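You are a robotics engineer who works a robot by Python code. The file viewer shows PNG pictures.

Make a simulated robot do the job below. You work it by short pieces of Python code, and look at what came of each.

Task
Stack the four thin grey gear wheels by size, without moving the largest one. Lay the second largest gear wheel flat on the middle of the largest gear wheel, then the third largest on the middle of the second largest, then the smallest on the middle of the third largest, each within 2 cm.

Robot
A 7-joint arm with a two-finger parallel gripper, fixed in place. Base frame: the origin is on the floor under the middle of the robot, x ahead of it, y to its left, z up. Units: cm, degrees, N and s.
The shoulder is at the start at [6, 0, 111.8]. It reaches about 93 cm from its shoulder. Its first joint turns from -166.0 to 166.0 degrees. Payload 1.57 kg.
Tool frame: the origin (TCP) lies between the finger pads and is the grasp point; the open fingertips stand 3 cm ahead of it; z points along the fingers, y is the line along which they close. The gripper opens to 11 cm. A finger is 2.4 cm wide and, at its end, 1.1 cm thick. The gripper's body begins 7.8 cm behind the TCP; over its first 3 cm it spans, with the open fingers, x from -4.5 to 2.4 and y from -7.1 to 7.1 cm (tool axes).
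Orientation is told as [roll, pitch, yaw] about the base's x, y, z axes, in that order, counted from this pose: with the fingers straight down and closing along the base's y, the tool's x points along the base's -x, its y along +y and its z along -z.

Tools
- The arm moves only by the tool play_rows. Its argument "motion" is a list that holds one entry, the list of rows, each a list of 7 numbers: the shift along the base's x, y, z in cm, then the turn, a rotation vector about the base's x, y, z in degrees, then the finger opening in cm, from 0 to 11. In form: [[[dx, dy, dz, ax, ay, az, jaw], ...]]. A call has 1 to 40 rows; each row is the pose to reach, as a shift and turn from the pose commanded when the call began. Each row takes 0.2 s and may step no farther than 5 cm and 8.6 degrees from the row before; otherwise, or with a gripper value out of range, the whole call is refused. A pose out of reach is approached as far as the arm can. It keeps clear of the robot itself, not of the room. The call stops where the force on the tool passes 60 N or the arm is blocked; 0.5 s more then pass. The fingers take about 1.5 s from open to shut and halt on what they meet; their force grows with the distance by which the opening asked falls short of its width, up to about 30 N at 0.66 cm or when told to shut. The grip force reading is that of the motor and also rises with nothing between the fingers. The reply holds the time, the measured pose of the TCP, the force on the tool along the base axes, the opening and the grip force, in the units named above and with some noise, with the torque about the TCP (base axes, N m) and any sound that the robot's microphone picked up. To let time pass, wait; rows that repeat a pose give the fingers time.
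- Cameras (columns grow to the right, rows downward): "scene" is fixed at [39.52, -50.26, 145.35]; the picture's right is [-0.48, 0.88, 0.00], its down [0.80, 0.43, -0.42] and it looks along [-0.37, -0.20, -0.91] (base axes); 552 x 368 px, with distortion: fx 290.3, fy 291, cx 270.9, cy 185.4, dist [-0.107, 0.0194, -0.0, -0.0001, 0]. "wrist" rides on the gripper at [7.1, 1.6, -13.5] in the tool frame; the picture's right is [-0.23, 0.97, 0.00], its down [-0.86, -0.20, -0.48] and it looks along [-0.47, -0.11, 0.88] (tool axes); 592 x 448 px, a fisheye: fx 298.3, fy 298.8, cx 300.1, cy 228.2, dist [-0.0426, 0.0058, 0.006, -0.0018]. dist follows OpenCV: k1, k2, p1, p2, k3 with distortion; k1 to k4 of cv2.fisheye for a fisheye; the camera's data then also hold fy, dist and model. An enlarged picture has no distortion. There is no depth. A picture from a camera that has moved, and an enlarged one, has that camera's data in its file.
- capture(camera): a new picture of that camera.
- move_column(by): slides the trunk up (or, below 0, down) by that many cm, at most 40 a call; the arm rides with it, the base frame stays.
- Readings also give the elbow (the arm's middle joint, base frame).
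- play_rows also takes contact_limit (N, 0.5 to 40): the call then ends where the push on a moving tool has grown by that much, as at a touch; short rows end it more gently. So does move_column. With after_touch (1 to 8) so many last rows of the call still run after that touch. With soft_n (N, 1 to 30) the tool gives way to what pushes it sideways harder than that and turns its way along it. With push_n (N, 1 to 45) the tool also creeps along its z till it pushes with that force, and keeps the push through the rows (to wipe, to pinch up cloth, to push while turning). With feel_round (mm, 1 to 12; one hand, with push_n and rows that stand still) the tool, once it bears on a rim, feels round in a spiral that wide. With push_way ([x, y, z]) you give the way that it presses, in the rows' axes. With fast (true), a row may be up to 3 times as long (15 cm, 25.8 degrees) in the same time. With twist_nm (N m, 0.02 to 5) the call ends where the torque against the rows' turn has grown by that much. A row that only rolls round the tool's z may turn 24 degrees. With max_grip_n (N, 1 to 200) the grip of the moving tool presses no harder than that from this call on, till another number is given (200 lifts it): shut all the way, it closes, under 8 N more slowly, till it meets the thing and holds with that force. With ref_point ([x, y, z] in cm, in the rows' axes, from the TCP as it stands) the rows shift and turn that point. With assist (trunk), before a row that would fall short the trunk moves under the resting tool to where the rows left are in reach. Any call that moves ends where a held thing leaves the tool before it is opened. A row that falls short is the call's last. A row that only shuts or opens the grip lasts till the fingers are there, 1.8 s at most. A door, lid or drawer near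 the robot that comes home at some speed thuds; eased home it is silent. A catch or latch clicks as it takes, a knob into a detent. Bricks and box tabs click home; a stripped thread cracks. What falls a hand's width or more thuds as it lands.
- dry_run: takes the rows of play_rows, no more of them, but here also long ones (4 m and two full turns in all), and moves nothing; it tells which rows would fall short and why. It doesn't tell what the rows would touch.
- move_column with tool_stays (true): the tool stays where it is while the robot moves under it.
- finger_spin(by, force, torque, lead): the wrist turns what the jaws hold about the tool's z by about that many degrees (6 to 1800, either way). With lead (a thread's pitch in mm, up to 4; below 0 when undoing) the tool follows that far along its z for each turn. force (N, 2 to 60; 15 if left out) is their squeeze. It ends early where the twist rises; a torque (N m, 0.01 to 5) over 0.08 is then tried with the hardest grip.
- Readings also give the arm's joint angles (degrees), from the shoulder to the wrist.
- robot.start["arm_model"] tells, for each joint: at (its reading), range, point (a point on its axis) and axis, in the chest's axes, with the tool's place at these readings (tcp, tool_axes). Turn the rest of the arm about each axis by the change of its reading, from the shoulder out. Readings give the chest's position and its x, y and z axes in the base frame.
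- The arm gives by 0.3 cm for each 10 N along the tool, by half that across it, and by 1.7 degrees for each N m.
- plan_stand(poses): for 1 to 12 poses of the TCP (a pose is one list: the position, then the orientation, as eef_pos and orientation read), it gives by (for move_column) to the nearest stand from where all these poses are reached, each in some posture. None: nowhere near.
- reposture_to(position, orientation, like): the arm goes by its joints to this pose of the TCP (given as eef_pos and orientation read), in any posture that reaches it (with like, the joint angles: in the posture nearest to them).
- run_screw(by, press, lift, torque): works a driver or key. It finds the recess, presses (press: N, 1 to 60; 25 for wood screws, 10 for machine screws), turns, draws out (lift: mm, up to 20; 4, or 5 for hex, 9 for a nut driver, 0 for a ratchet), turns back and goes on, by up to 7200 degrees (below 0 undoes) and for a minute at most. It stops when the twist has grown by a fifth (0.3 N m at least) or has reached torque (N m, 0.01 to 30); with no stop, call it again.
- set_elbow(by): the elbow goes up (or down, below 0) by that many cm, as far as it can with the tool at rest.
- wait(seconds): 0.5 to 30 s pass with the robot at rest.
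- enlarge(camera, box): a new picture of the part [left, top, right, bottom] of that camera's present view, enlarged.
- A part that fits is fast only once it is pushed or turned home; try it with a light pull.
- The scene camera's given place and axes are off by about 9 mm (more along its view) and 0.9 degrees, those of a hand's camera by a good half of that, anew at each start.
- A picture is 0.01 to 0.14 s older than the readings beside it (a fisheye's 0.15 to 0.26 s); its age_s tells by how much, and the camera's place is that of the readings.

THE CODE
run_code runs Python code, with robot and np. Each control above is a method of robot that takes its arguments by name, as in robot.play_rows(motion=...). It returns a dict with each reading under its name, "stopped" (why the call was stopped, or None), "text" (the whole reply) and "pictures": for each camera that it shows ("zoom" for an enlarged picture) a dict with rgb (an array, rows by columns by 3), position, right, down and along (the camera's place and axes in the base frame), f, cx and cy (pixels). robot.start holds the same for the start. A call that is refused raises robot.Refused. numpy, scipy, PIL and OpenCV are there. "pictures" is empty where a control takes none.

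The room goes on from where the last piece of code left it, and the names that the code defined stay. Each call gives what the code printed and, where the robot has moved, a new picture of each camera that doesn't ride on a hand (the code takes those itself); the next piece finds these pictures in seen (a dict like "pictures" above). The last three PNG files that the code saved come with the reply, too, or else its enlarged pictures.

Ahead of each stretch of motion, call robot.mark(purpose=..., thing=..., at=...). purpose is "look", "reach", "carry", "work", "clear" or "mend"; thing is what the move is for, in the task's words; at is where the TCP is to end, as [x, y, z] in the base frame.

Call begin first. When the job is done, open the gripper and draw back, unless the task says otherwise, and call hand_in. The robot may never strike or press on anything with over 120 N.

Request:
begin()

```text
The code runs in /workdir/runs/start0.
clock: 0.0
eef_pos: [-6.24, -40.62, 101.82]
orientation: [0.0, 0.0, 0.0]
force: [0.0, -0.3, 0.5]
wrist_torque: [0.01, 0.01, -0.01]
width: 11.01
gripper_force: 0.1
joint angles: [106.7, -3.8, 25.2, 97.3, 0.1, 61.3, -106.8]
elbow: [3.41, -7.77, 140.57]
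trunk travel left (down, up): [-52.5, 6.5]
chest position: [0.01, -0.09, 111.81]
chest axes: [[1.0, 0.0002, 0.0], [-0.0002, 1.0, 0.0], [0.0, 0.0, 1.0]]
at 0 s; pictures: scene
```

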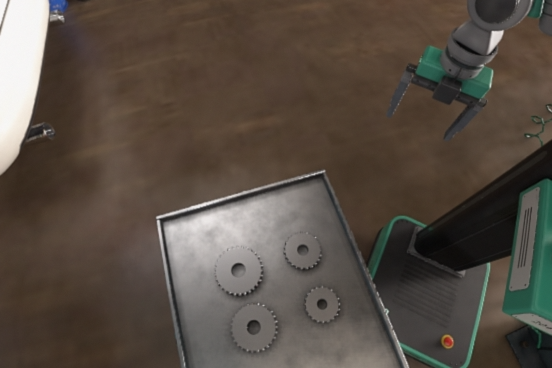

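```python
from PIL import Image
import cv2
print({k:(v if k not in('pictures',) else list(v.keys())) for k,v in robot.start.items()})
s=robot.capture(camera='scene')['pictures']['scene']
print({k:v for k,v in s.items() if k!='rgb'})
z=robot.enlarge(camera='scene',box=[195,220,360,365])['pictures']
print({k:v for k,v in z['zoom'].items() if k!='rgb'}, z['zoom']['rgb'].shape)
Image.fromarray(z['zoom']['rgb']).save('z1.png')
w=robot.capture(camera='wrist')['pictures']['wrist']
print({k:v for k,v in w.items() if k!='rgb'})
Image.fromarray(w['rgb']).save('w0.png')
Image.fromarray(s['rgb']).resize((1104,736),Image.LANCZOS).save('s0.png')
```

```text
{'stopped': None, 'text': 'clock: 0.0\neef_pos: [-6.24, -40.62, 101.82]\norientation: [0.0, 0.0, 0.0]\nforce: [0.0, -0.3, 0.5]\nwrist_torque: [0.01, 0.01, -0.01]\nwidth: 11.01\ngripper_force: 0.1\njoint angles: [106.7, -3.8, 25.2, 97.3, 0.1, 61.3, -106.8]\nelbow: [3.41, -7.77, 140.57]\ntrunk travel left (down, up): [-52.5, 6.5]\nchest position: [0.01, -0.09, 111.81]\nchest axes: [[1.0, 0.0002, 0.0], [-0.0002, 1.0, 0.0], [0.0, 0.0, 1.0]]', 'clock': 0.0, 'eef_pos': [-6.24, -40.62, 101.82], 'orientation': [0.0, 0.0, 0.0], 'force': [0.0, -0.3, 0.5], 'wrist_torque': [0.01, 0.01, -0.01], 'width': 11.01, 'gripper_force': 0.1, 'joint angles': [106.7, -3.8, 25.2, 97.3, 0.1, 61.3, -106.8], 'elbow': [3.41, -7.77, 140.57], 'trunk travel left (down, up)': [-52.5, 6.5], 'chest position': [0.01, -0.09, 111.81], 'chest axes': [[1.0, 0.0002, 0.0], [-0.0002, 1.0, 0.0], [0.0, 0.0, 1.0]], 'pictures': ['scene', 'wrist'], 'arm_model': {'at': [106.69, -3.82, 25.23, 97.26, 0.1, 61.35, -106.81], 'range': [[-164.0, 164.0], [-84.0, 118.0], [-26.0, 95.0], [2.0, 147.0], [-84.0, 84.0], [-115.0, 115.0], [-172.0, 172.0]], 'point': [[6.0, 0.0, -16.4], [6.01, 0.0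, 0.01], [6.31, 1.0, 15.61], [3.67, -7.77, 28.82], [-4.22, -34.1, 18.02], [-6.18, -40.59, 14.31], [-6.18, -40.58, 7.31]], 'axis': [[0.0, 0.0, -1.0], [0.9579, -0.2872, 0.0], [0.9579, -0.2872, 0.0], [0.9579, -0.2872, 0.0], [0.1378, 0.4596, -0.8774], [0.9574, -0.2887, -0.0009], [-0.0007, 0.0006, -1.0]], 'slides': [False, False, False, False, False, False, False], 'tcp': [-6.2, -40.57, -9.99], 'tool_axes': [[-1.0, -0.0006, 0.0007], [-0.0006, 1.0, 0.0006], [-0.0007, 0.0006, -1.0]]}}
{'position': array([ 39.52, -50.26, 145.35]), 'right': array([-0.4768,  0.879 ,  0.    ]), 'down': array([ 0.7971,  0.4323, -0.4216]), 'along': array([-0.3706, -0.201 , -0.9068]), 'f': 290.3, 'cx': 270.9, 'cy': 185.4, 'fy': 291.0, 'dist': array([-1.07e-01,  1.94e-02, -0.00e+00, -1.00e-04,  0.00e+00]), 'model': 'radial', 'age_s': 0.085}
{'position': array([ 39.52, -50.26, 145.35]), 'right': array([-0.4768,  0.879 ,  0.    ]), 'down': array([ 0.7971,  0.4323, -0.4216]), 'along': array([-0.3706, -0.201 , -0.9068]), 'f': 700.6, 'cx': 258.7, 'cy': -83.5, 'age_s': 0.085} (372, 552, 3)
{'position': array([-13.21, -38.94, 115.42]), 'right': array([0.2266, 0.974 , 0.0016]), 'down': array([ 0.856 , -0.1999,  0.4769]), 'along': array([ 0.4648, -0.1067, -0.879 ]), 'f': 298.3, 'cx': 300.1, 'cy': 228.2, 'fy': 298.8, 'dist': array([-0.0426,  0.0058,  0.006 , -0.0018]), 'model': 'fisheye', 'age_s': 0.217}
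at 0 s; pictures: z1.png, w0.png, s0.png
```

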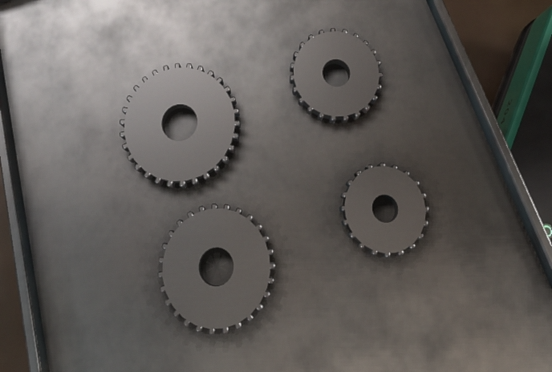

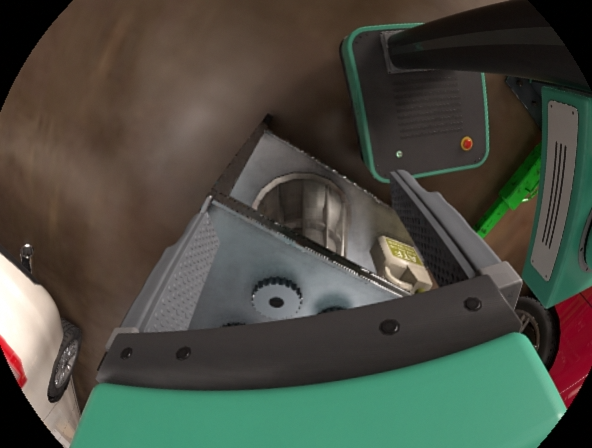

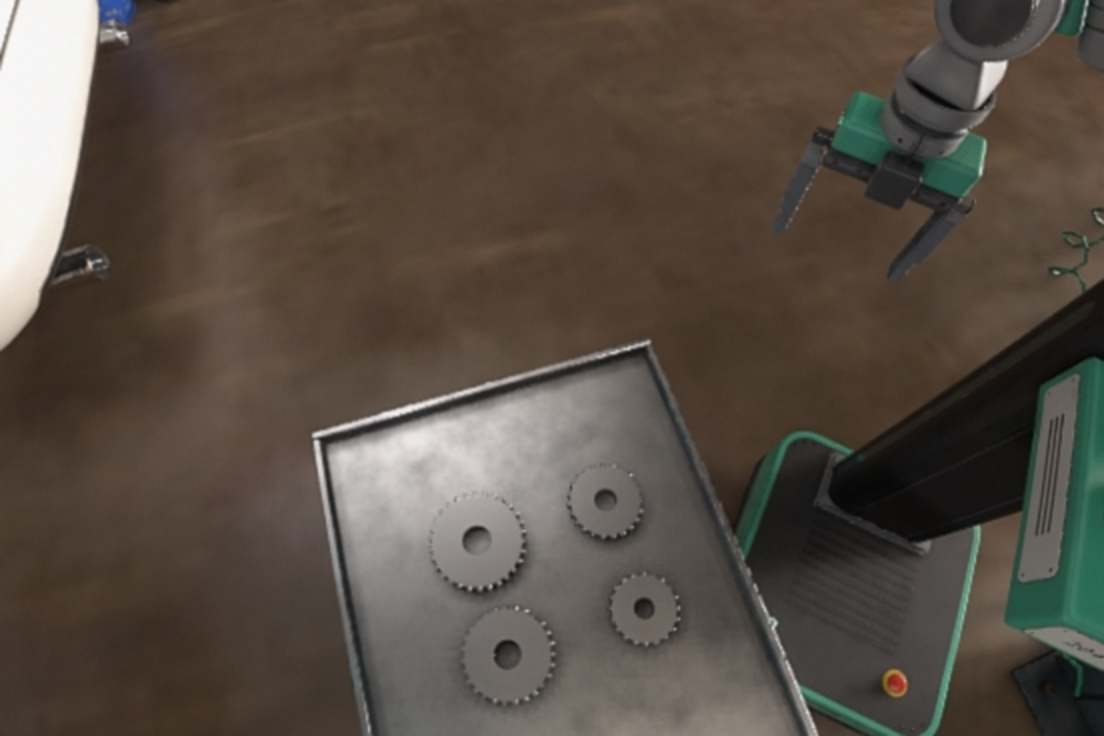

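```python
def ray(p,u,v):
    fy=p.get('fy',p['f'])
    K=np.array([[p['f'],0,p['cx']],[0,fy,p['cy']],[0,0,1.]])
    pt=np.array([[[u,v]]],float)
    m=p.get('model')
    if m=='fisheye': q=cv2.fisheye.undistortPoints(pt,K,np.array(p['dist'],float))[0,0]
    elif m=='radial': q=cv2.undistortPointsIter(pt,K,np.array(p['dist'],float),None,None,(3,100,1e-9))[0,0]
    else: q=[(u-p['cx'])/p['f'],(v-p['cy'])/fy]
    d=q[0]*np.array(p['right'])+q[1]*np.array(p['down'])+np.array(p['along'])
    return np.array(p['position'],float),d/np.linalg.norm(d)
def onz(p,u,v,z):
    o,d=ray(p,u,v); return o+d*(z-o[2])/d[2]
def tri(rs):
    A=np.zeros((3,3));b=np.zeros(3)
    for o,d in rs:
        M=np.eye(3)-np.outer(d,d);A+=M;b+=M@o
    x=np.linalg.solve(A,b)
    return x,[round(float(np.linalg.norm(np.cross(x-o,d))),2) for o,d in rs]
def proj(p,X):
    X=np.atleast_2d(X).astype(float)-p['position']
    c=np.stack([X@p['right'],X@p['down'],X@p['along']],1)
    fy=p.get('fy',p['f'])
    K=np.array([[p['f'],0,p['cx']],[0,fy,p['cy']],[0,0,1.]])
    m=p.get('model')
    if m=='fisheye': return cv2.fisheye.projectPoints(c[:,None,:],np.zeros(3),np.zeros(3),K,np.array(p['dist'],float))[0][:,0]
    if m=='radial': return cv2.projectPoints(c,np.zeros(3),np.zeros(3),K,np.array(p['dist'],float))[0][:,0]
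    return np.stack([c[:,0]/c[:,2]*p['f']+p['cx'],c[:,1]/c[:,2]*fy+p['cy']],1)
zs=z['zoom']
holes={'A':(179.5,122),'B':(216,266.5),'C':(336,73),'D':(385,208.5)}
for k,h in holes.items():
    print(k,tri([ray(zs,*h),ray(w,277,302)]))
print('corner',tri([ray(s,324.5,171),ray(w,210,196)]))
zw=robot.enlarge(camera='wrist',box=[190,180,390,340])['pictures']['zoom']
Image.fromarray(zw['rgb']).save('zw.png')
za=robot.enlarge(camera='scene',box=[205,235,285,360])['pictures']['zoom']
zb=robot.enlarge(camera='scene',box=[270,220,350,335])['pictures']['zoom']
print(za['rgb'].shape,zb['rgb'].shape)
Image.fromarray(za['rgb']).resize((za['rgb'].shape[1]*2,za['rgb'].shape[0]*2),Image.LANCZOS).save('za.png')
Image.fromarray(zb['rgb']).resize((zb['rgb'].shape[1]*2,zb['rgb'].shape[0]*2),Image.LANCZOS).save('zb.png')
```

```text
A (array([ 33.50935645, -59.91976408,  62.09350243]), [4.35, 4.35])
B (array([ 43.41217902, -56.07999786,  51.66888367]), [2.72, 2.72])
C (array([ 22.20540607, -51.10907008,  75.03525284]), [0.34, 0.34])
D (array([ 28.4491759 , -46.82382772,  71.2647949 ]), [6.49, 6.49])
corner (array([ -0.23318453, -55.37556155,  75.10610528]), [0.43, 0.43])
(372, 552, 3) (372, 552, 3)
at 0 s; pictures: zw.png, za.png, zb.png
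```

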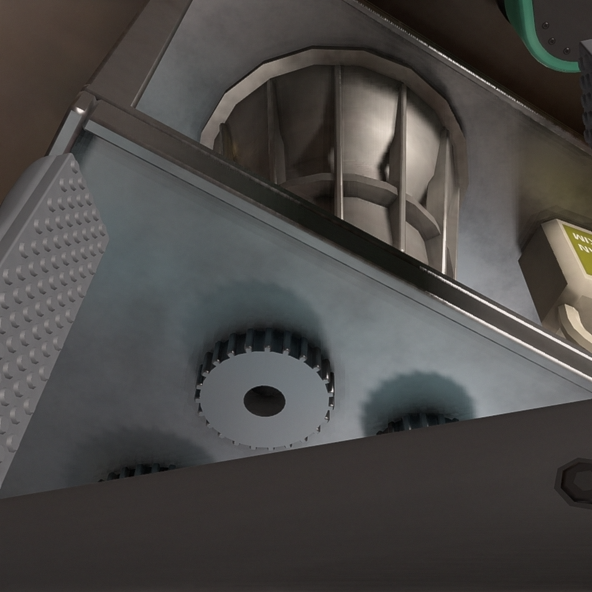

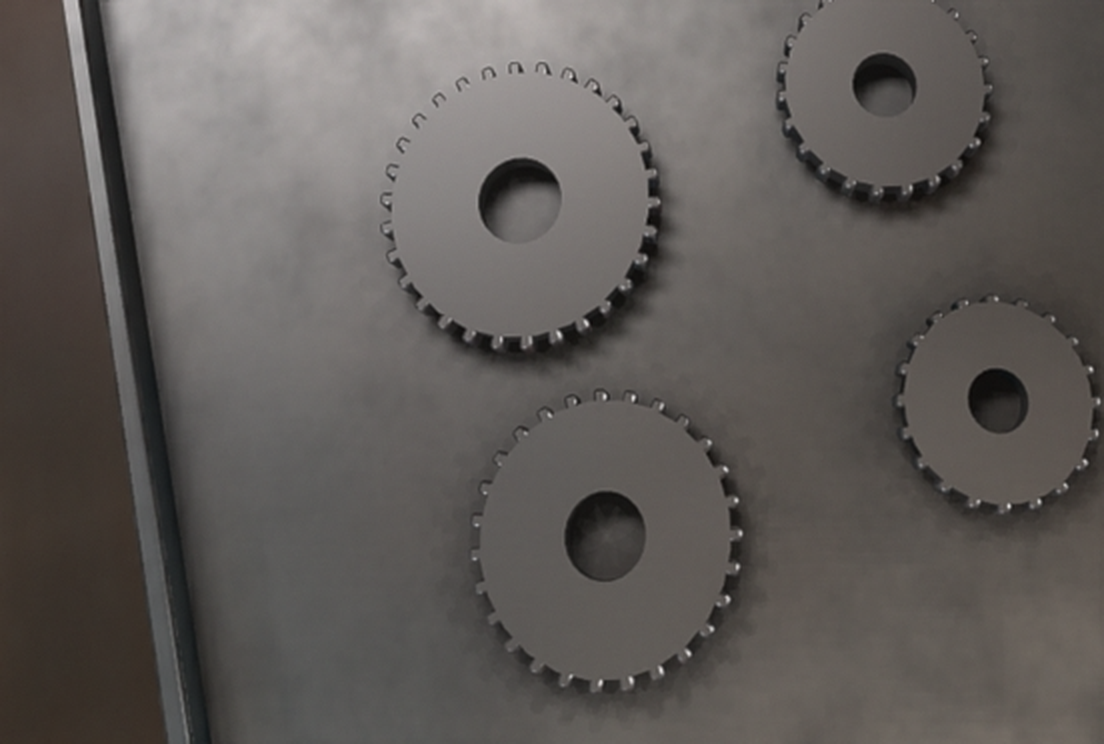

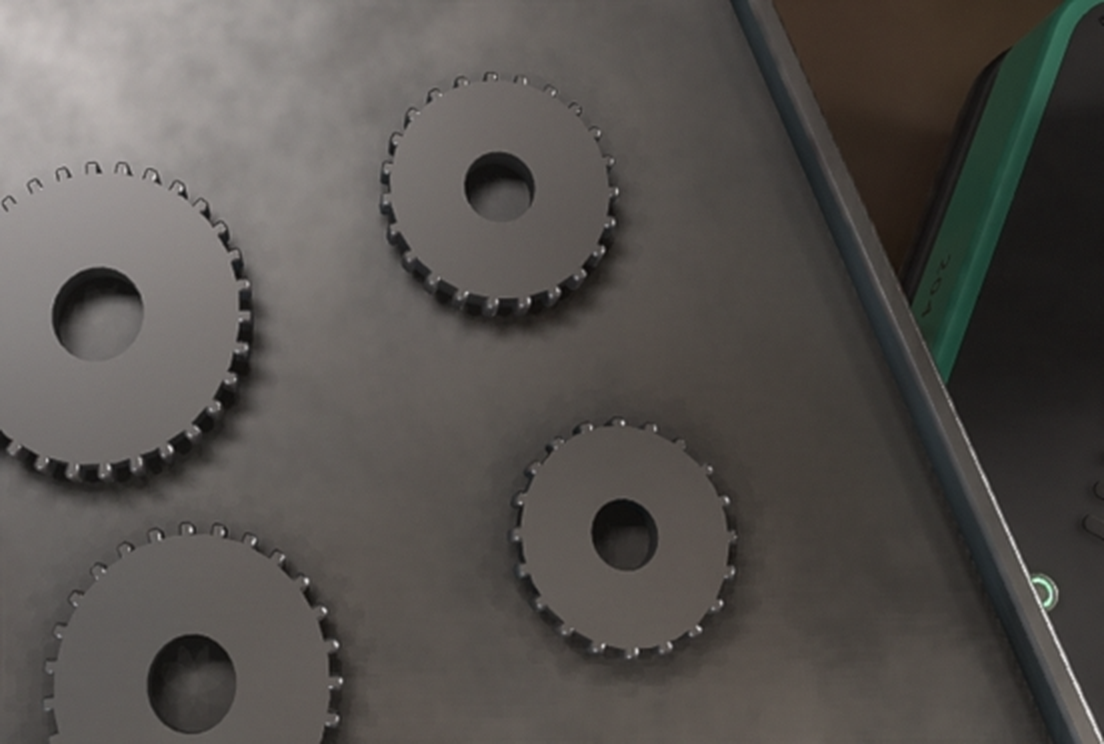

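```python
def ortho(p,z,x0,x1,y0,y1,res=20):
    # image: up = +x, left = +y
    xs=x1-(np.arange(int((x1-x0)*res))+.5)/res; ys=y1-(np.arange(int((y1-y0)*res))+.5)/res
    X,Y=np.meshgrid(xs,ys,indexing='ij')
    P=np.stack([X.ravel(),Y.ravel(),np.full(X.size,z)],1)
    uv=proj(p,P).reshape(X.shape+(2,)).astype(np.float32)
    im=cv2.remap(p['rgb'],uv[...,0],uv[...,1],cv2.INTER_CUBIC)
    im=np.ascontiguousarray(im)
    for x in range(int(np.ceil(x0/5)*5),int(x1),5):
        r=int((x1-x)*res); cv2.line(im,(0,r),(12,r),(255,255,0),1); cv2.putText(im,str(x),(14,r+4),0,0.45,(255,255,0),1)
    for y in range(int(np.ceil(y0/5)*5),int(y1),5):
        c=int((y1-y)*res); cv2.line(im,(c,0),(c,12),(255,255,0),1); cv2.putText(im,str(y),(c-12,26),0,0.45,(255,255,0),1)
    return im
for k,h in holes.items(): print(k,onz(zs,*h,75))
print(tri([ray(zs,*holes['C']),ray(zw,264,401)]))
Image.fromarray(ortho(zs,75,10,55,-72,-32)).save('o1.png')
Image.fromarray(ortho(s,75,-10,65,-95,-15,12)).save('o2.png')
```

```text
A [ 33.86078633 -62.10933414  75.        ]
B [ 43.08771472 -52.69067751  75.        ]
C [ 22.2904543  -50.78354379  75.        ]
D [ 31.43979562 -41.31530307  75.        ]
(array([ 22.22429764, -51.15182083,  75.16708319]), [0.38, 0.38])
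at 0 s; pictures: o1.png, o2.png
```

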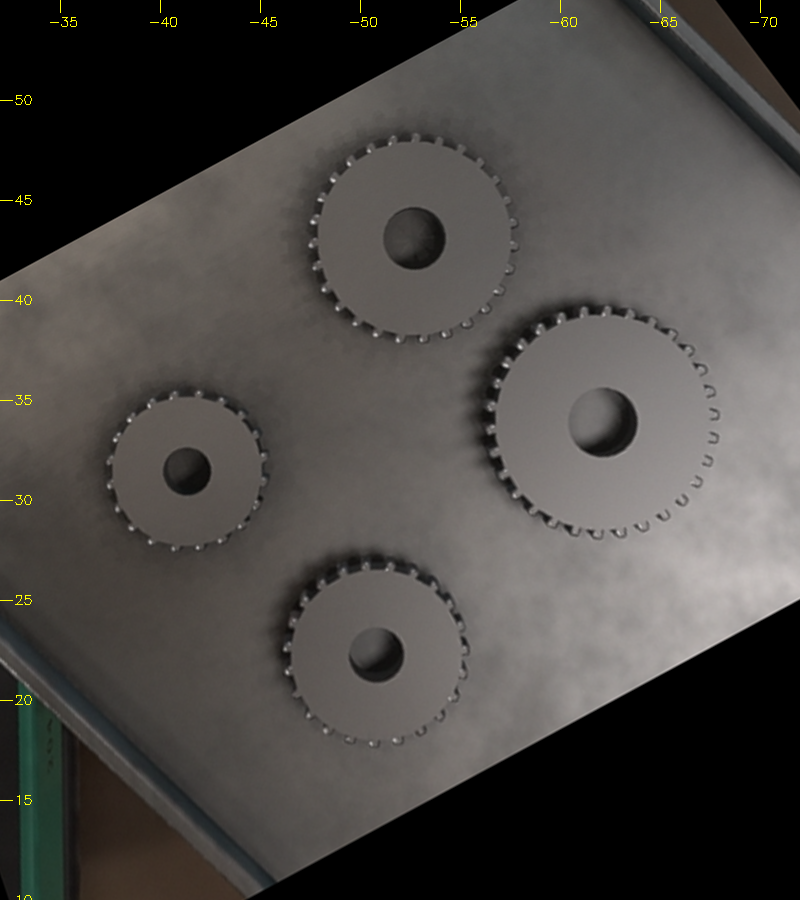

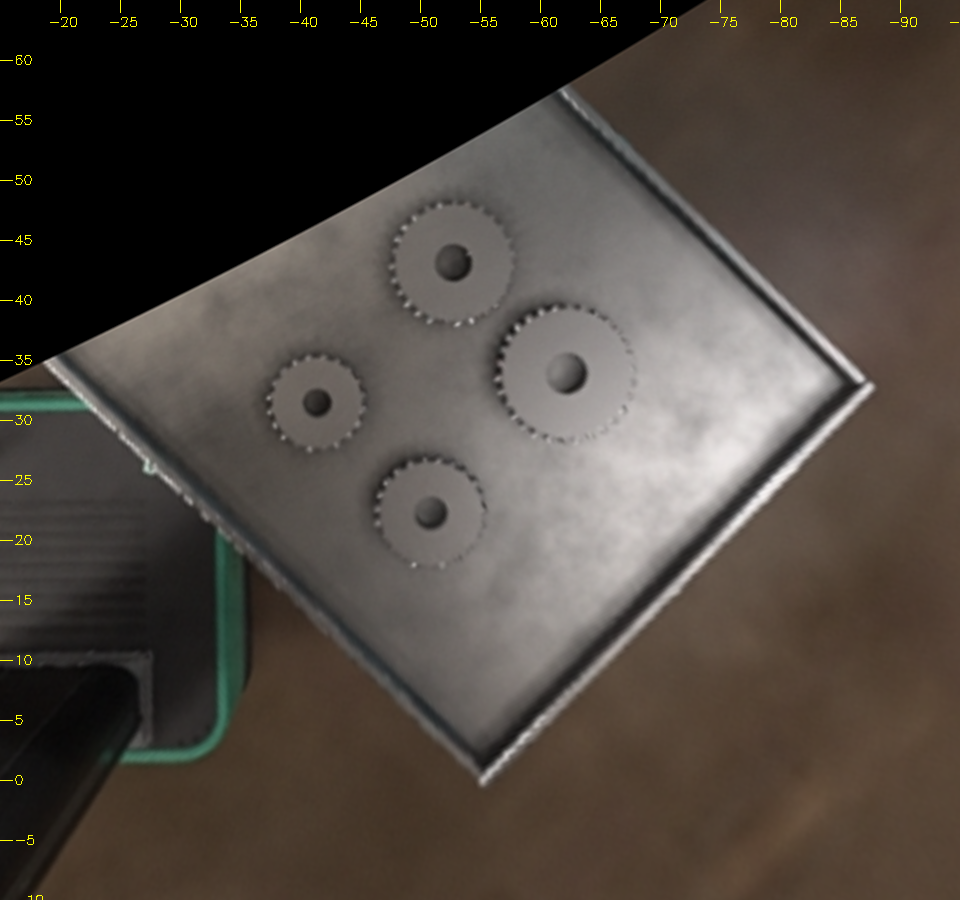

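```python
from scipy.spatial.transform import Rotation as R
cmd=np.array(robot.start['eef_pos'],float); jaw=11.0
def smooth(pts,vmax=4.3,nmin=3):
    # pts: polyline (dense or 2 points) -> eased samples
    pts=np.array(pts,float)
    sl=np.r_[0,np.cumsum(np.linalg.norm(np.diff(pts,axis=0),axis=1))]; L=sl[-1]
    for n in range(nmin,41):
        k=min(3,n/2)
        t=np.arange(n)+.5
        v=np.minimum(1,np.minimum(t/k,(n-t)/k))
        st=v/v.sum()*L
        if st.max()<=vmax: break
    ss=np.cumsum(st)
    return np.stack([np.interp(ss,sl,pts[:,i]) for i in range(3)],1)
def bez(*P,n=200):
    from math import comb
    P=np.array(P,float); m=len(P)-1; t=np.linspace(0,1,n)[:,None]
    return sum(comb(m,i)*t**i*(1-t)**(m-i)*P[i] for i in range(m+1))
def rows_for(path,j0,j1=None):
    j1=j0 if j1 is None else j1
    js=np.linspace(j0,j1,len(path)+1)[1:]
    return [[*map(float,np.round(p-cmd,3)),0,0,0,float(j)] for p,j in zip(path,js)]
def play(rows,**kw):
    global cmd,jaw,last
    r=robot.play_rows(motion=[rows],**kw); last=r
    if r['stopped']: cmd=np.array(r['eef_pos'],float)
    else: cmd=cmd+np.array(rows[-1][:3])
    jaw=rows[-1][6]
    print(r['text']); return r
tgt=np.array([36.5,-51.3,91.5])
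path=smooth(bez(cmd,[20,-47,101],tgt))
rows=rows_for(path,11)
print(len(rows))
print(robot.dry_run(motion=[rows+[[*(np.array([43.1,-52.7,76.5])-cmd),0,0,0,11],[*(np.array([33.9,-62.1,78])-cmd),0,0,0,11],[*(np.array([22.3,-50.8,76.5])-cmd),0,0,0,11],[*(np.array([31.4,-41.3,76.5])-cmd),0,0,0,11]]])['text'])
```

```text
14
every row is in reach
at 0 s; pictures: scene
```

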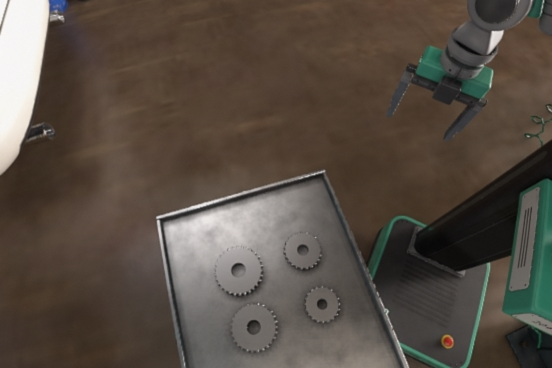

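```python
ref={}
for k,(u,v) in {'A':(239,271),'B':(254,327),'C':(303,250),'D':(322,304)}.items():
    ref[k]=robot.enlarge(camera='scene',box=[u-48,v-32,u+48,v+32])['pictures']['zoom']
robot.mark(purpose='reach',thing='second largest gear wheel',at=[43.1,-52.7,76.7])
r=play(rows)
w1=robot.capture(camera='wrist')['pictures']['wrist']
Image.fromarray(w1['rgb']).resize((1184,896),Image.LANCZOS).save('w1.png')
Image.fromarray(ortho(w1,75,10,55,-72,-32)).save('o1.png')
```

```text
clock: 3.2
eef_pos: [36.52, -51.35, 91.62]
orientation: [0.1, 0.1, 0.0]
force: [0.6, 0.6, -0.8]
wrist_torque: [-0.01, 0.0, 0.03]
width: 11.01
gripper_force: 0.0
joint angles: [59.1, 38.6, 19.3, 58.7, 0.1, 63.5, -59.3]
elbow: [18.43, -21.56, 129.26]
joints allow a turn about the tool's z of: [230.0, -110.0]
trunk travel left (down, up): [-52.5, 6.5]
chest position: [0.02, -0.1, 111.81]
chest axes: [[1.0, 0.0, 0.0], [0.0, 1.0, 0.0002], [0.0, -0.0002, 1.0]]
at 3 s; pictures: scene, w1.png, o1.png
```

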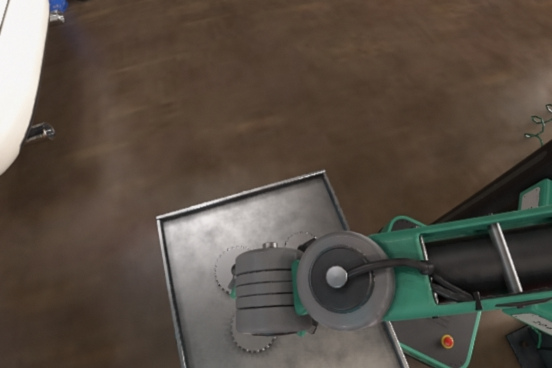

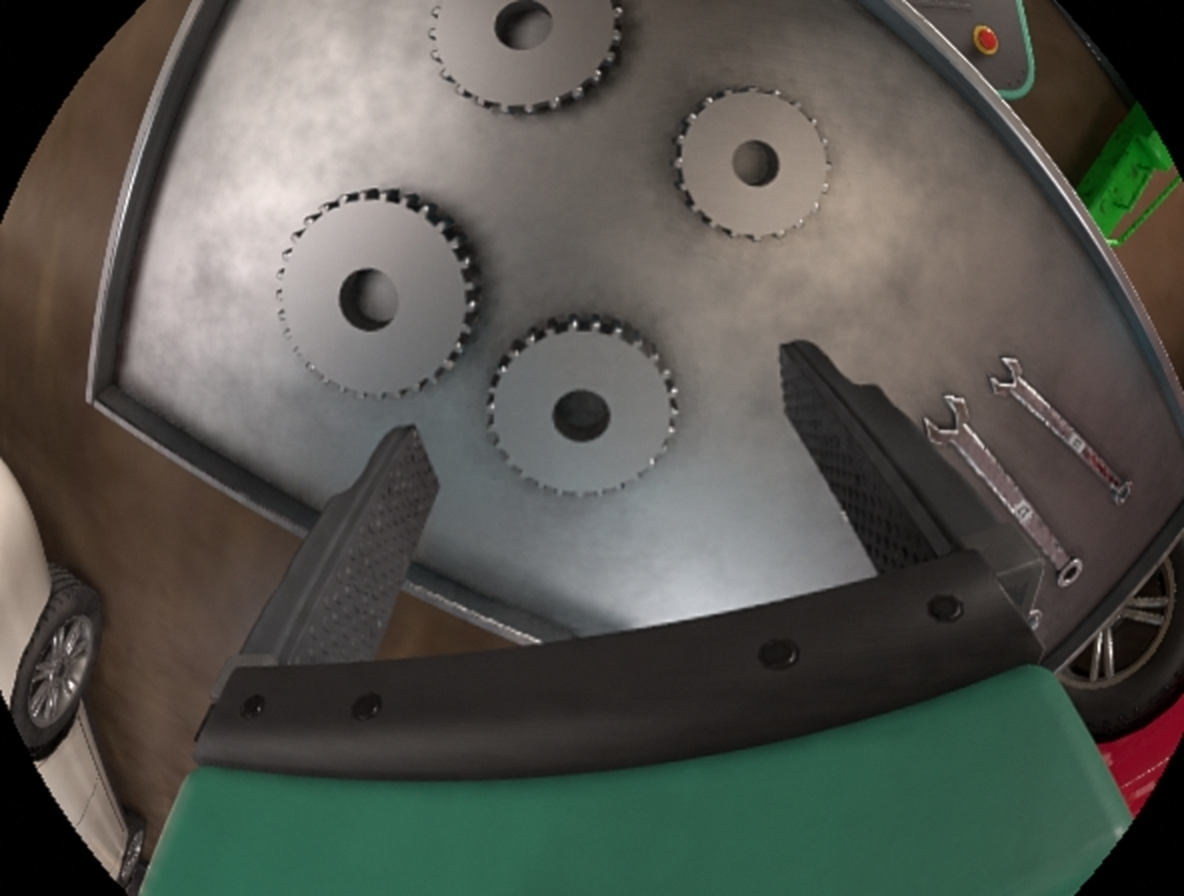

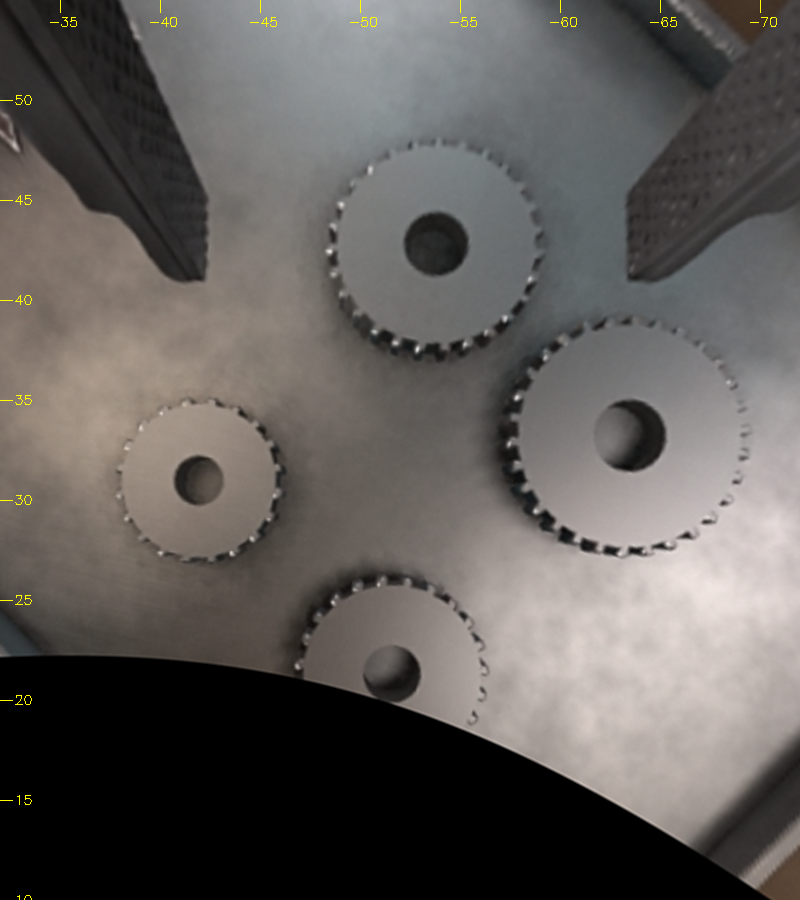

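```python
def enl(u,v,h,cam='wrist'):
    return robot.enlarge(camera=cam,box=[int(u-h),int(v-h),int(u+h),int(v+h)])['pictures']['zoom']
V1={'A':enl(187,148,60),'B':enl(291,205,56),'C':enl(262,50,50),'D':enl(377,81,50),'L':enl(205,235,50),'R':enl(405,195,50)}
r1=last
for k,p in V1.items(): print(k,{a:b for a,b in p.items() if a!='rgb'},p['rgb'].shape)
Image.fromarray(np.hstack([V1['L']['rgb'],V1['R']['rgb']])).save('f.png')
Image.fromarray(np.vstack([np.hstack([V1['A']['rgb'],V1['B']['rgb']]),np.hstack([V1['C']['rgb'],V1['D']['rgb']])])).save('g.png')
```

```text
A {'position': array([ 29.59, -49.64, 105.25]), 'right': array([2.260e-01, 9.741e-01, 7.000e-04]), 'down': array([ 0.8564, -0.199 ,  0.4764]), 'along': array([ 0.4642, -0.107 , -0.8792]), 'f': 1052.0, 'cx': 781.8, 'cy': 648.0, 'age_s': 0.211} (592, 592, 3)
B {'position': array([ 29.59, -49.64, 105.25]), 'right': array([2.260e-01, 9.741e-01, 7.000e-04]), 'down': array([ 0.8564, -0.199 ,  0.4764]), 'along': array([ 0.4642, -0.107 , -0.8792]), 'f': 1512.1, 'cx': 345.2, 'cy': 420.8, 'age_s': 0.211} (592, 592, 3)
C {'position': array([ 29.59, -49.64, 105.25]), 'right': array([2.260e-01, 9.741e-01, 7.000e-04]), 'down': array([ 0.8564, -0.199 ,  0.4764]), 'along': array([ 0.4642, -0.107 , -0.8792]), 'f': 1021.8, 'cx': 475.1, 'cy': 1063.7, 'age_s': 0.211} (592, 592, 3)
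D {'position': array([ 29.59, -49.64, 105.25]), 'right': array([2.260e-01, 9.741e-01, 7.000e-04]), 'down': array([ 0.8564, -0.199 ,  0.4764]), 'along': array([ 0.4642, -0.107 , -0.8792]), 'f': 1110.7, 'cx': -69.0, 'cy': 969.6, 'age_s': 0.211} (592, 592, 3)
L {'position': array([ 29.59, -49.64, 105.25]), 'right': array([2.260e-01, 9.741e-01, 7.000e-04]), 'down': array([ 0.8564, -0.199 ,  0.4764]), 'along': array([ 0.4642, -0.107 , -0.8792]), 'f': 1513.8, 'cx': 823.0, 'cy': 256.3, 'age_s': 0.211} (592, 592, 3)
R {'position': array([ 29.59, -49.64, 105.25]), 'right': array([2.260e-01, 9.741e-01, 7.000e-04]), 'down': array([ 0.8564, -0.199 ,  0.4764]), 'along': array([ 0.4642, -0.107 , -0.8792]), 'f': 1431.4, 'cx': -267.1, 'cy': 481.2, 'age_s': 0.211} (592, 592, 3)
at 3 s; pictures: f.png, g.png
```

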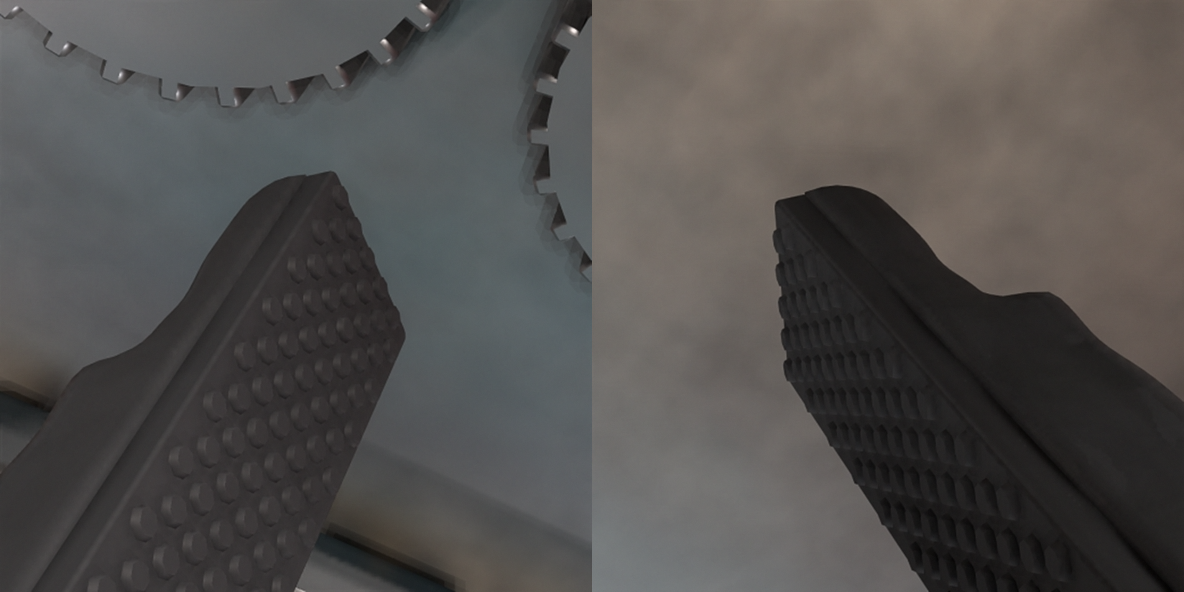

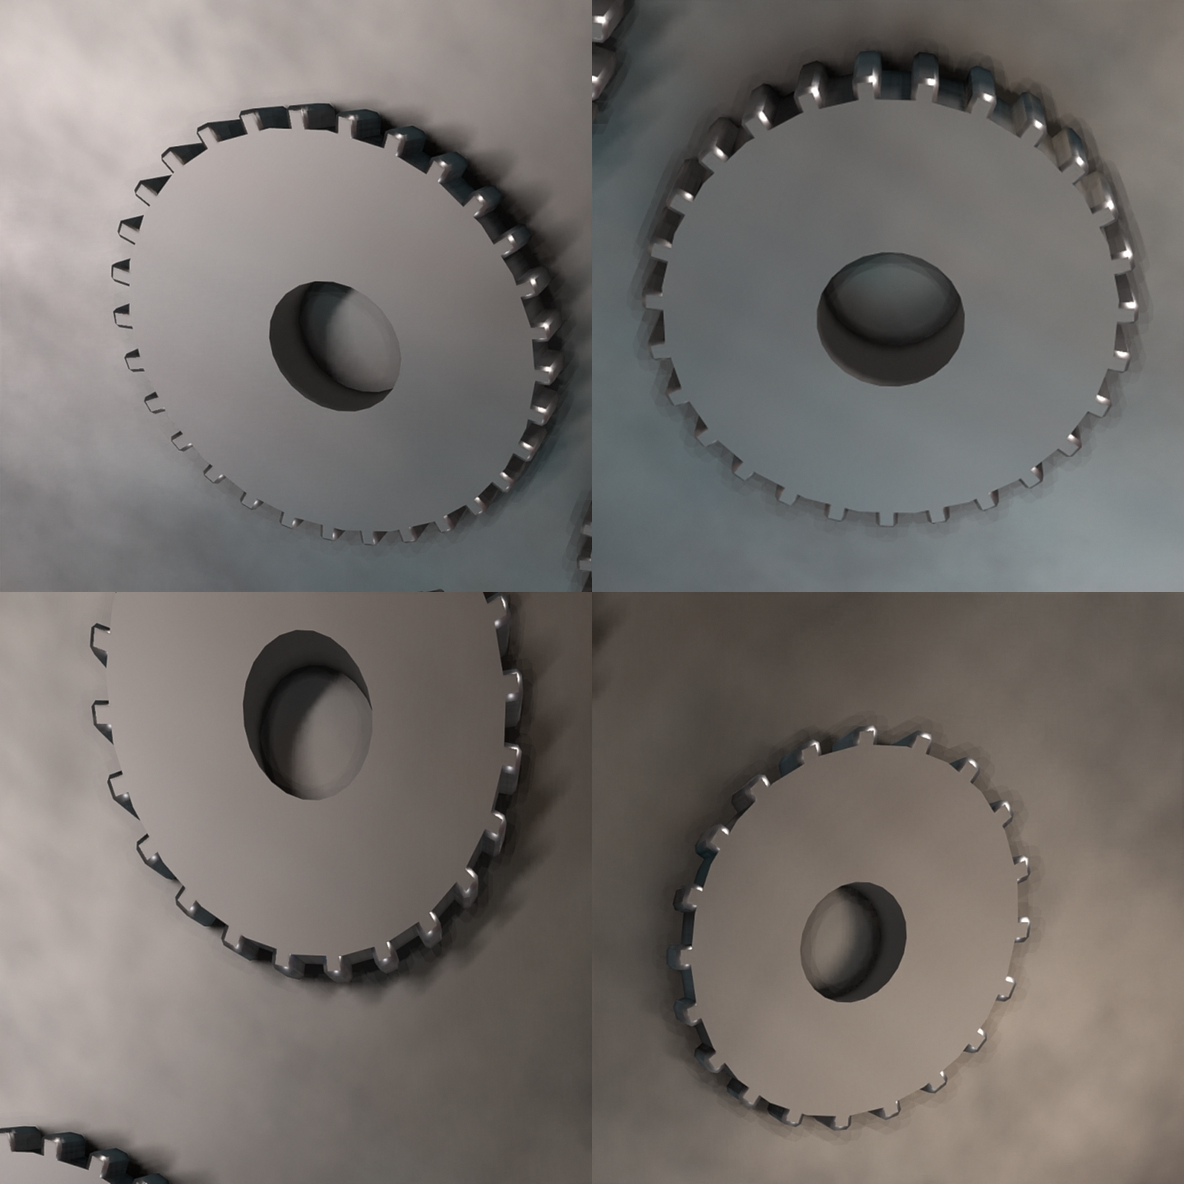

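```python
def ortho_c(p,c,z,h=6.5,res=45):
    return ortho(p,z,c[0]-h,c[0]+h,c[1]-h,c[1]+h,res)
def fit_circle(p,c,z,r0,dr=0.35,n=120):
    # edge fit of a circle on the plane z
    g=cv2.GaussianBlur(p['rgb'].astype(np.float32).mean(2),(0,0),0.8)
    c=np.array(c[:2],float)
    for it in range(4):
        th=np.linspace(0,2*np.pi,n,endpoint=False); rr=r0+np.linspace(-dr,dr,71)
        P=np.stack([c[0]+np.outer(np.cos(th),rr),c[1]+np.outer(np.sin(th),rr),np.full((n,len(rr)),z)],-1)
        uv=proj(p,P.reshape(-1,3)).reshape(n,len(rr),2).astype(np.float32)
        pr=cv2.remap(g,uv[...,0],uv[...,1],cv2.INTER_LINEAR)
        d=np.gradient(pr,axis=1); i=np.argmax(d,1); wgt=d.max(1)
        pts=P[np.arange(n),i,:2]; ok=wgt>0.25*np.median(wgt)
        for _ in range(5):
            A=np.c_[2*pts[ok],np.ones(ok.sum())]; b=(pts[ok]**2).sum(1)
            s_=np.linalg.lstsq(A,b,rcond=None)[0]; c=s_[:2]; r0=np.sqrt(s_[2]+c@c)
            e=np.abs(np.linalg.norm(pts-c,axis=1)-r0); ok=(e<max(0.02,2.5*np.median(e)))
        dr=max(0.12,dr*0.6)
    return c,r0,e[ok].std(),ok.mean()
px1={'A':(335,346),'B':(299,319),'C':(308,122),'D':(261,350)}
rh={'A':1.7,'B':1.52,'C':1.35,'D':1.18}
obs=[]
Z=76.5
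for k in 'ABCD':
    c,r_,e,f=fit_circle(V1[k],onz(V1[k],*px1[k],Z),Z,rh[k]); print('w1',k,c,r_,e,f)
    obs.append((k,'w',V1[k],proj(V1[k],[*c,Z])[0],np.array(r1['eef_pos'])))
    c,r_,e,f=fit_circle(ref[k],onz(zs,*holes[k],Z),Z,rh[k]); print('sc',k,c,r_,e,f)
    obs.append((k,'s',ref[k],proj(ref[k],[*c,Z])[0],None))
c,r_,e,f=fit_circle(zw,onz(zw,264,401,Z),Z,1.35); print('w0 C',c,r_,e,f)
obs.append(('C','w',zw,proj(zw,[*c,Z])[0],np.array(robot.start['eef_pos'])))
# finger corners
tcp=np.array(r1['eef_pos'])
for k,pp in [('L',(333,172)),('L',(405,335)),('R',(184,202)),('R',(194,378))]:
    print(k,onz(V1[k],*pp,tcp[2]-3)-tcp)
# thickness: hole wall B: top far edge (299,386), bottom far edge (299,345)
a=onz(V1['B'],299,386,Z); o,d=ray(V1['B'],299,345); t=np.linalg.norm((a-o)[:2])/np.linalg.norm(d[:2]); print('thick',Z-(o+t*d)[2])
Image.fromarray(np.hstack([ortho_c(V1['B'],onz(V1['B'],*px1['B'],Z),Z),ortho_c(V1['A'],onz(V1['A'],*px1['A'],Z),Z)])).save('o1.png')
```

```text
w1 A [ 33.09593121 -62.77462995] 1.7292437575405568 0.004914701646940084 0.925
sc A [ 34.01065022 -61.86701643] 1.7082054495092736 0.005518597557280314 0.8833333333333333
w1 B [ 42.22877381 -53.55806662] 1.5389994029379939 0.004442860283411248 0.9833333333333333
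sc B [ 43.01779879 -52.64145747] 1.5329214673345775 0.005702473510145175 0.9583333333333334
w1 C [ 21.74250573 -51.47661047] 1.3764330527327127 0.0036936543684920283 0.9916666666666667
sc C [ 22.62903517 -50.77716464] 1.3573628206819581 0.005222782044737677 0.9
w1 D [ 30.95690659 -42.27976827] 1.1886110255550522 0.0034242890035768724 1.0
sc D [ 31.62528109 -41.5231189 ] 1.1821934370589393 0.00488891830265601 0.9583333333333334
w0 C [ 20.97253292 -51.10692691] 1.3314515420866697 0.008985765315001027 0.875
L [-0.62726621 -5.83853746 -3.        ]
L [ 1.7548201  -5.80733122 -3.        ]
R [-0.62675632  5.79603995 -3.        ]
R [ 1.72361854  5.7365079  -3.        ]
thick 2.018249179271649
at 3 s; pictures: o1.png
```

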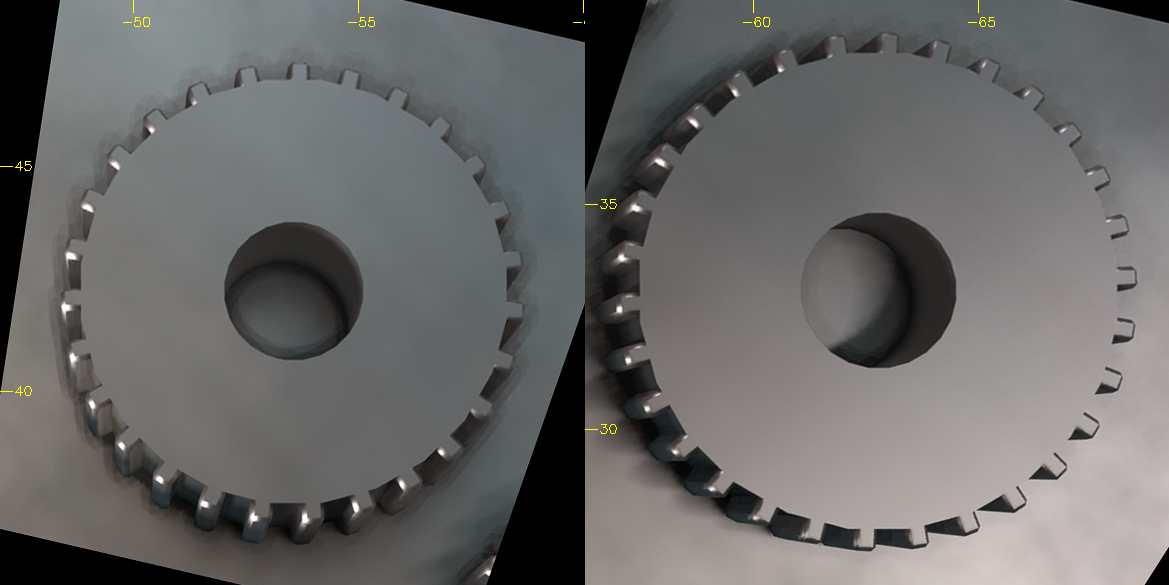

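```python
from scipy.optimize import least_squares
def corr(p,dt,dr):
    q=dict(p); Rm=R.from_rotvec(np.radians(dr)).as_matrix()
    q['position']=np.array(p['position'])+dt
    for a in('right','down','along'): q[a]=Rm@np.array(p[a])
    return q
fing=[(V1['L'],(333,172),(-1,-1)),(V1['L'],(405,335),(1,-1)),(V1['R'],(184,202),(-1,1)),(V1['R'],(194,378),(1,1))]
tcp1=np.array(r1['eef_pos']); R1=R.from_euler('xyz',r1['orientation'],degrees=True).as_matrix()
names='ABCD'
def unpack(x): return x[0:3],x[3:6],x[6:9],x[9:12],x[12],{k:x[13+2*i:15+2*i] for i,k in enumerate(names)},x[21:24]
def resid(x):
    wt,wr,st,sr,z,G,fg=unpack(x); out=[]
    for k,c,p,uv,_ in obs:
        q=corr(p,wt,wr) if c=='w' else corr(p,st,sr)
        X=np.array([*G[k],z]); o,d=ray(q,*uv)
        out+=list(np.cross(X-o,d)/(0.04+0.001*np.linalg.norm(X-o)))
    for p,uv,(sx,sy) in fing:
        X=tcp1+R1@np.array([sx*fg[0],sy*fg[1],-fg[2]]); o,d=ray(corr(p,wt,wr),*uv)
        out+=list(np.cross(X-o,d)/0.04)
    out+=list(wt/0.35)+list(wr/0.35)+list(st/0.6)+list(sr/0.55)+[(fg[0]-1.15)/0.1,(fg[1]-5.56)/0.06,(fg[2]-3)/0.1]
    return np.array(out)
x0=np.r_[np.zeros(12),76.5,33,-62.7,42.2,-53.5,21.7,-51.4,31,-42.3,1.15,5.55,3]
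def solve():
    global sol,wt,wr,st,sr,ZT,G,fg
    sol=least_squares(resid,x0); wt,wr,st,sr,ZT,G,fg=unpack(sol.x)
    sd=np.sqrt(np.diag(np.linalg.inv(sol.jac.T@sol.jac)))
    np.set_printoptions(precision=2,suppress=True)
    print('cost',sol.cost,'w',wt,wr,'s',st,sr,'z',ZT,sd[12],G,sd[13:21],fg)
solve()
```

```text
cost 5.057773014341533 w [-0.29  0.02 -0.58] [-0.07 -0.05 -0.16] s [-0.33 -0.37  0.44] [-0.45  0.41 -0.57] z 75.26825104633666 0.2657532944241717 {'A': array([ 32.88, -63.09]), 'B': array([ 42.24, -53.69]), 'C': array([ 21.3 , -51.51]), 'D': array([ 30.72, -42.15])} [0.12 0.13 0.12 0.09 0.16 0.09 0.12 0.11] [1.14 5.58 2.96]
at 3 s; pictures: none, as the robot has not moved
```

```python
tgt=np.array([*G['B'],80.3])
rows=rows_for(smooth(bez(cmd,[tgt[0],tgt[1],86],tgt),vmax=3.2),11)
r2=play(rows)
w2=robot.capture(camera='wrist')['pictures']['wrist']
Image.fromarray(w2['rgb']).resize((1184,896),Image.LANCZOS).save('w1.png')
def view_of(k,z=None,h=60):
    wv=robot.capture(camera='wrist')['pictures']['wrist']
    u,v=proj(corr(wv,wt,wr),[*G[k],ZT if z is None else z])[0]
    u=np.clip(u,h,592-h); v=np.clip(v,h,448-h)
    return enl(u,v,h)
V2={'B':view_of('B',h=110),'A':view_of('A',h=60)}
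for k in V2:
    q=corr(V2[k],wt,wr)
    c,r_,e,f=fit_circle(q,G[k],ZT,rh[k]*1.03); print(k,c,r_,e,f)
Image.fromarray(ortho_c(corr(V2['B'],wt,wr),G['B'],ZT,8,45)).save('o1.png')
```

```text
clock: 5.2
eef_pos: [42.26, -53.68, 80.28]
orientation: [0.1, 0.1, 0.0]
force: [-0.4, 0.3, -0.5]
wrist_torque: [0.03, 0.03, 0.01]
width: 11.01
gripper_force: 0.1
joint angles: [56.0, 64.1, 13.7, 39.5, 0.0, 62.8, -56.0]
elbow: [22.84, -25.01, 118.3]
joints allow a turn about the tool's z of: [220.0, -110.0]
trunk travel left (down, up): [-52.5, 6.5]
chest position: [0.03, -0.1, 111.81]
chest axes: [[1.0, 0.0, -0.0001], [0.0, 1.0, 0.0001], [0.0001, -0.0001, 1.0]]
B [ 42.19 -53.6 ] 1.585609396301785 0.004614807755984656 0.9666666666666667
A [ 32.71 -63.1 ] 1.7920127256078626 0.004901597533527155 0.9583333333333334
at 5 s; pictures: scene, w1.png, o1.png
```

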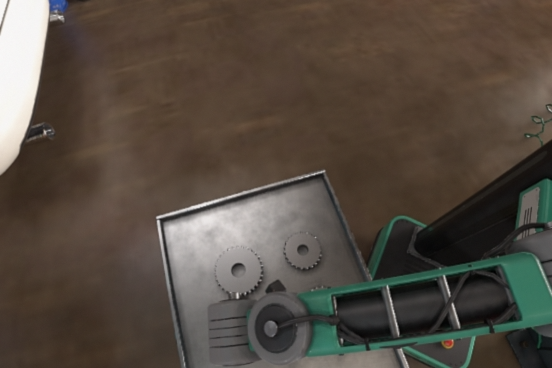

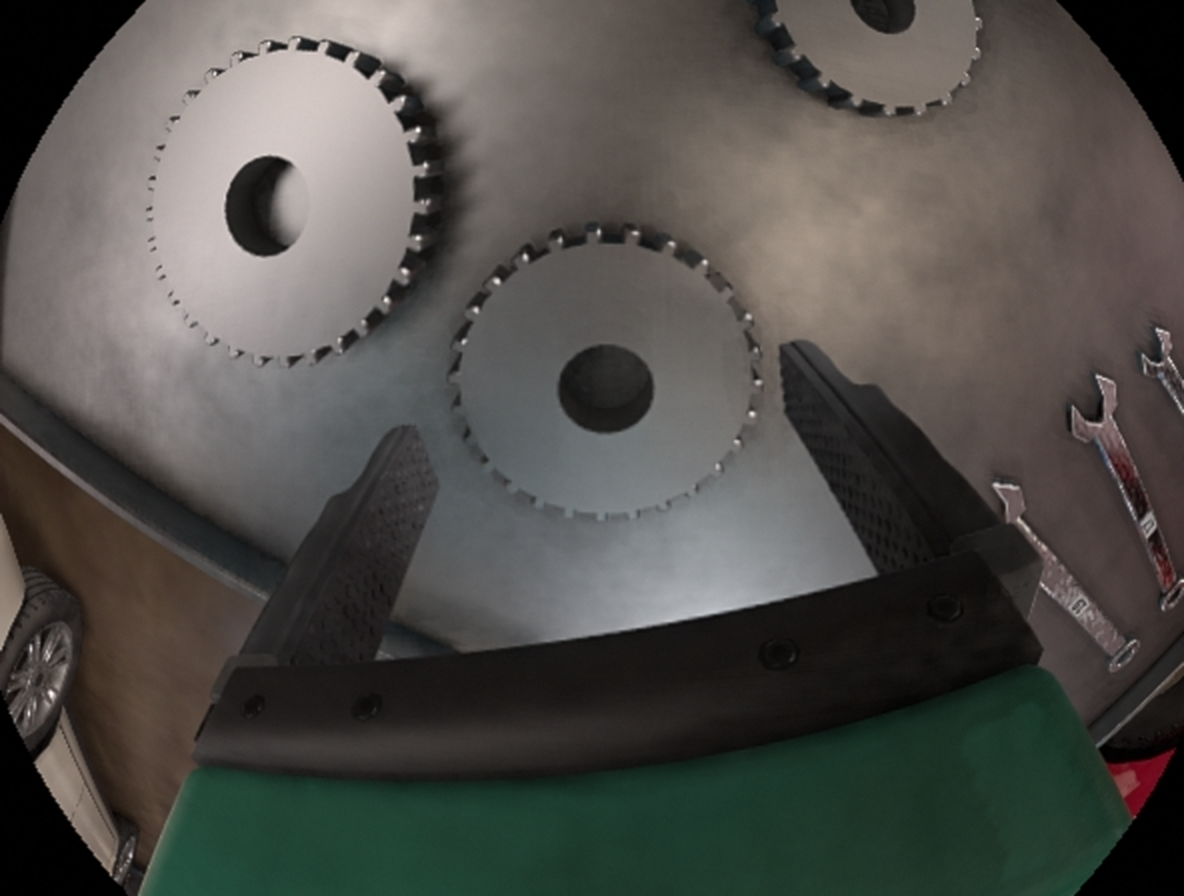

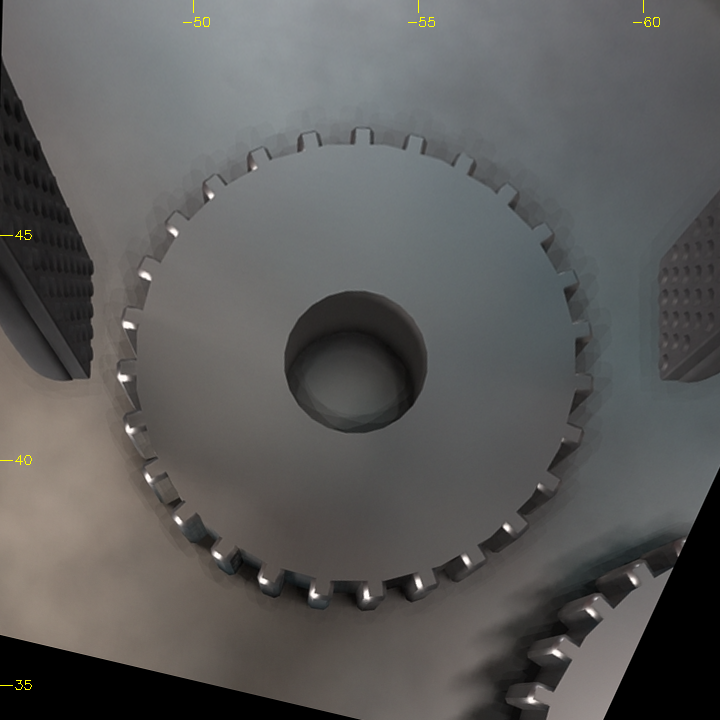

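```python
for k in V2:
    q=corr(V2[k],wt,wr)
    c,r_,e,f=fit_circle(q,G[k],ZT,rh[k]*1.03)
    obs.append((k,'w',V2[k],proj(q,[*c,ZT])[0],np.array(r2['eef_pos'])))
solve()
q=corr(V2['A'],wt,wr)
ims=[]
for zz in (ZT,):
    im=ortho_c(q,G['A'],zz,3,110)
    for t,col in((1.6,(255,0,0)),(2.0,(0,255,0)),(2.4,(0,0,255))):
        for a in np.linspace(0,2*np.pi,40):
            X=np.array([G['A'][0]+1.78*np.cos(a),G['A'][1]+1.78*np.sin(a),ZT-t]); o=q['position']; Y=o+(X-o)*(zz-o[2])/(X[2]-o[2])
            cv2.circle(im,(int((G['A'][1]+3-Y[1])*110),int((G['A'][0]+3-Y[0])*110)),1,col,-1)
    ims.append(im)
Image.fromarray(np.hstack(ims)).save('o1.png')
for k in V2: print(k,fit_circle(corr(V2[k],wt,wr),G[k],ZT,rh[k]*1.03))
print(cmd)
```

```text
cost 7.000474371500934 w [-0.27 -0.01 -0.57] [ 0.01  0.04 -0.16] s [-0.36 -0.34  0.43] [-0.46  0.44 -0.62] z 75.29630820915656 0.24000681717118608 {'A': array([ 32.78, -63.06]), 'B': array([ 42.18, -53.63]), 'C': array([ 21.26, -51.47]), 'D': array([ 30.69, -42.13])} [0.09 0.11 0.1  0.06 0.13 0.08 0.11 0.1 ] [1.14 5.58 2.97]
B (array([ 42.18, -53.59]), np.float64(1.5823065537892136), np.float64(0.004628795108075162), np.float64(0.9583333333333334))
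A (array([ 32.71, -63.08]), np.float64(1.787804016024303), np.float64(0.005303219590471518), np.float64(0.9583333333333334))
[ 42.24 -53.69  80.3 ]
at 5 s; pictures: o1.png
```

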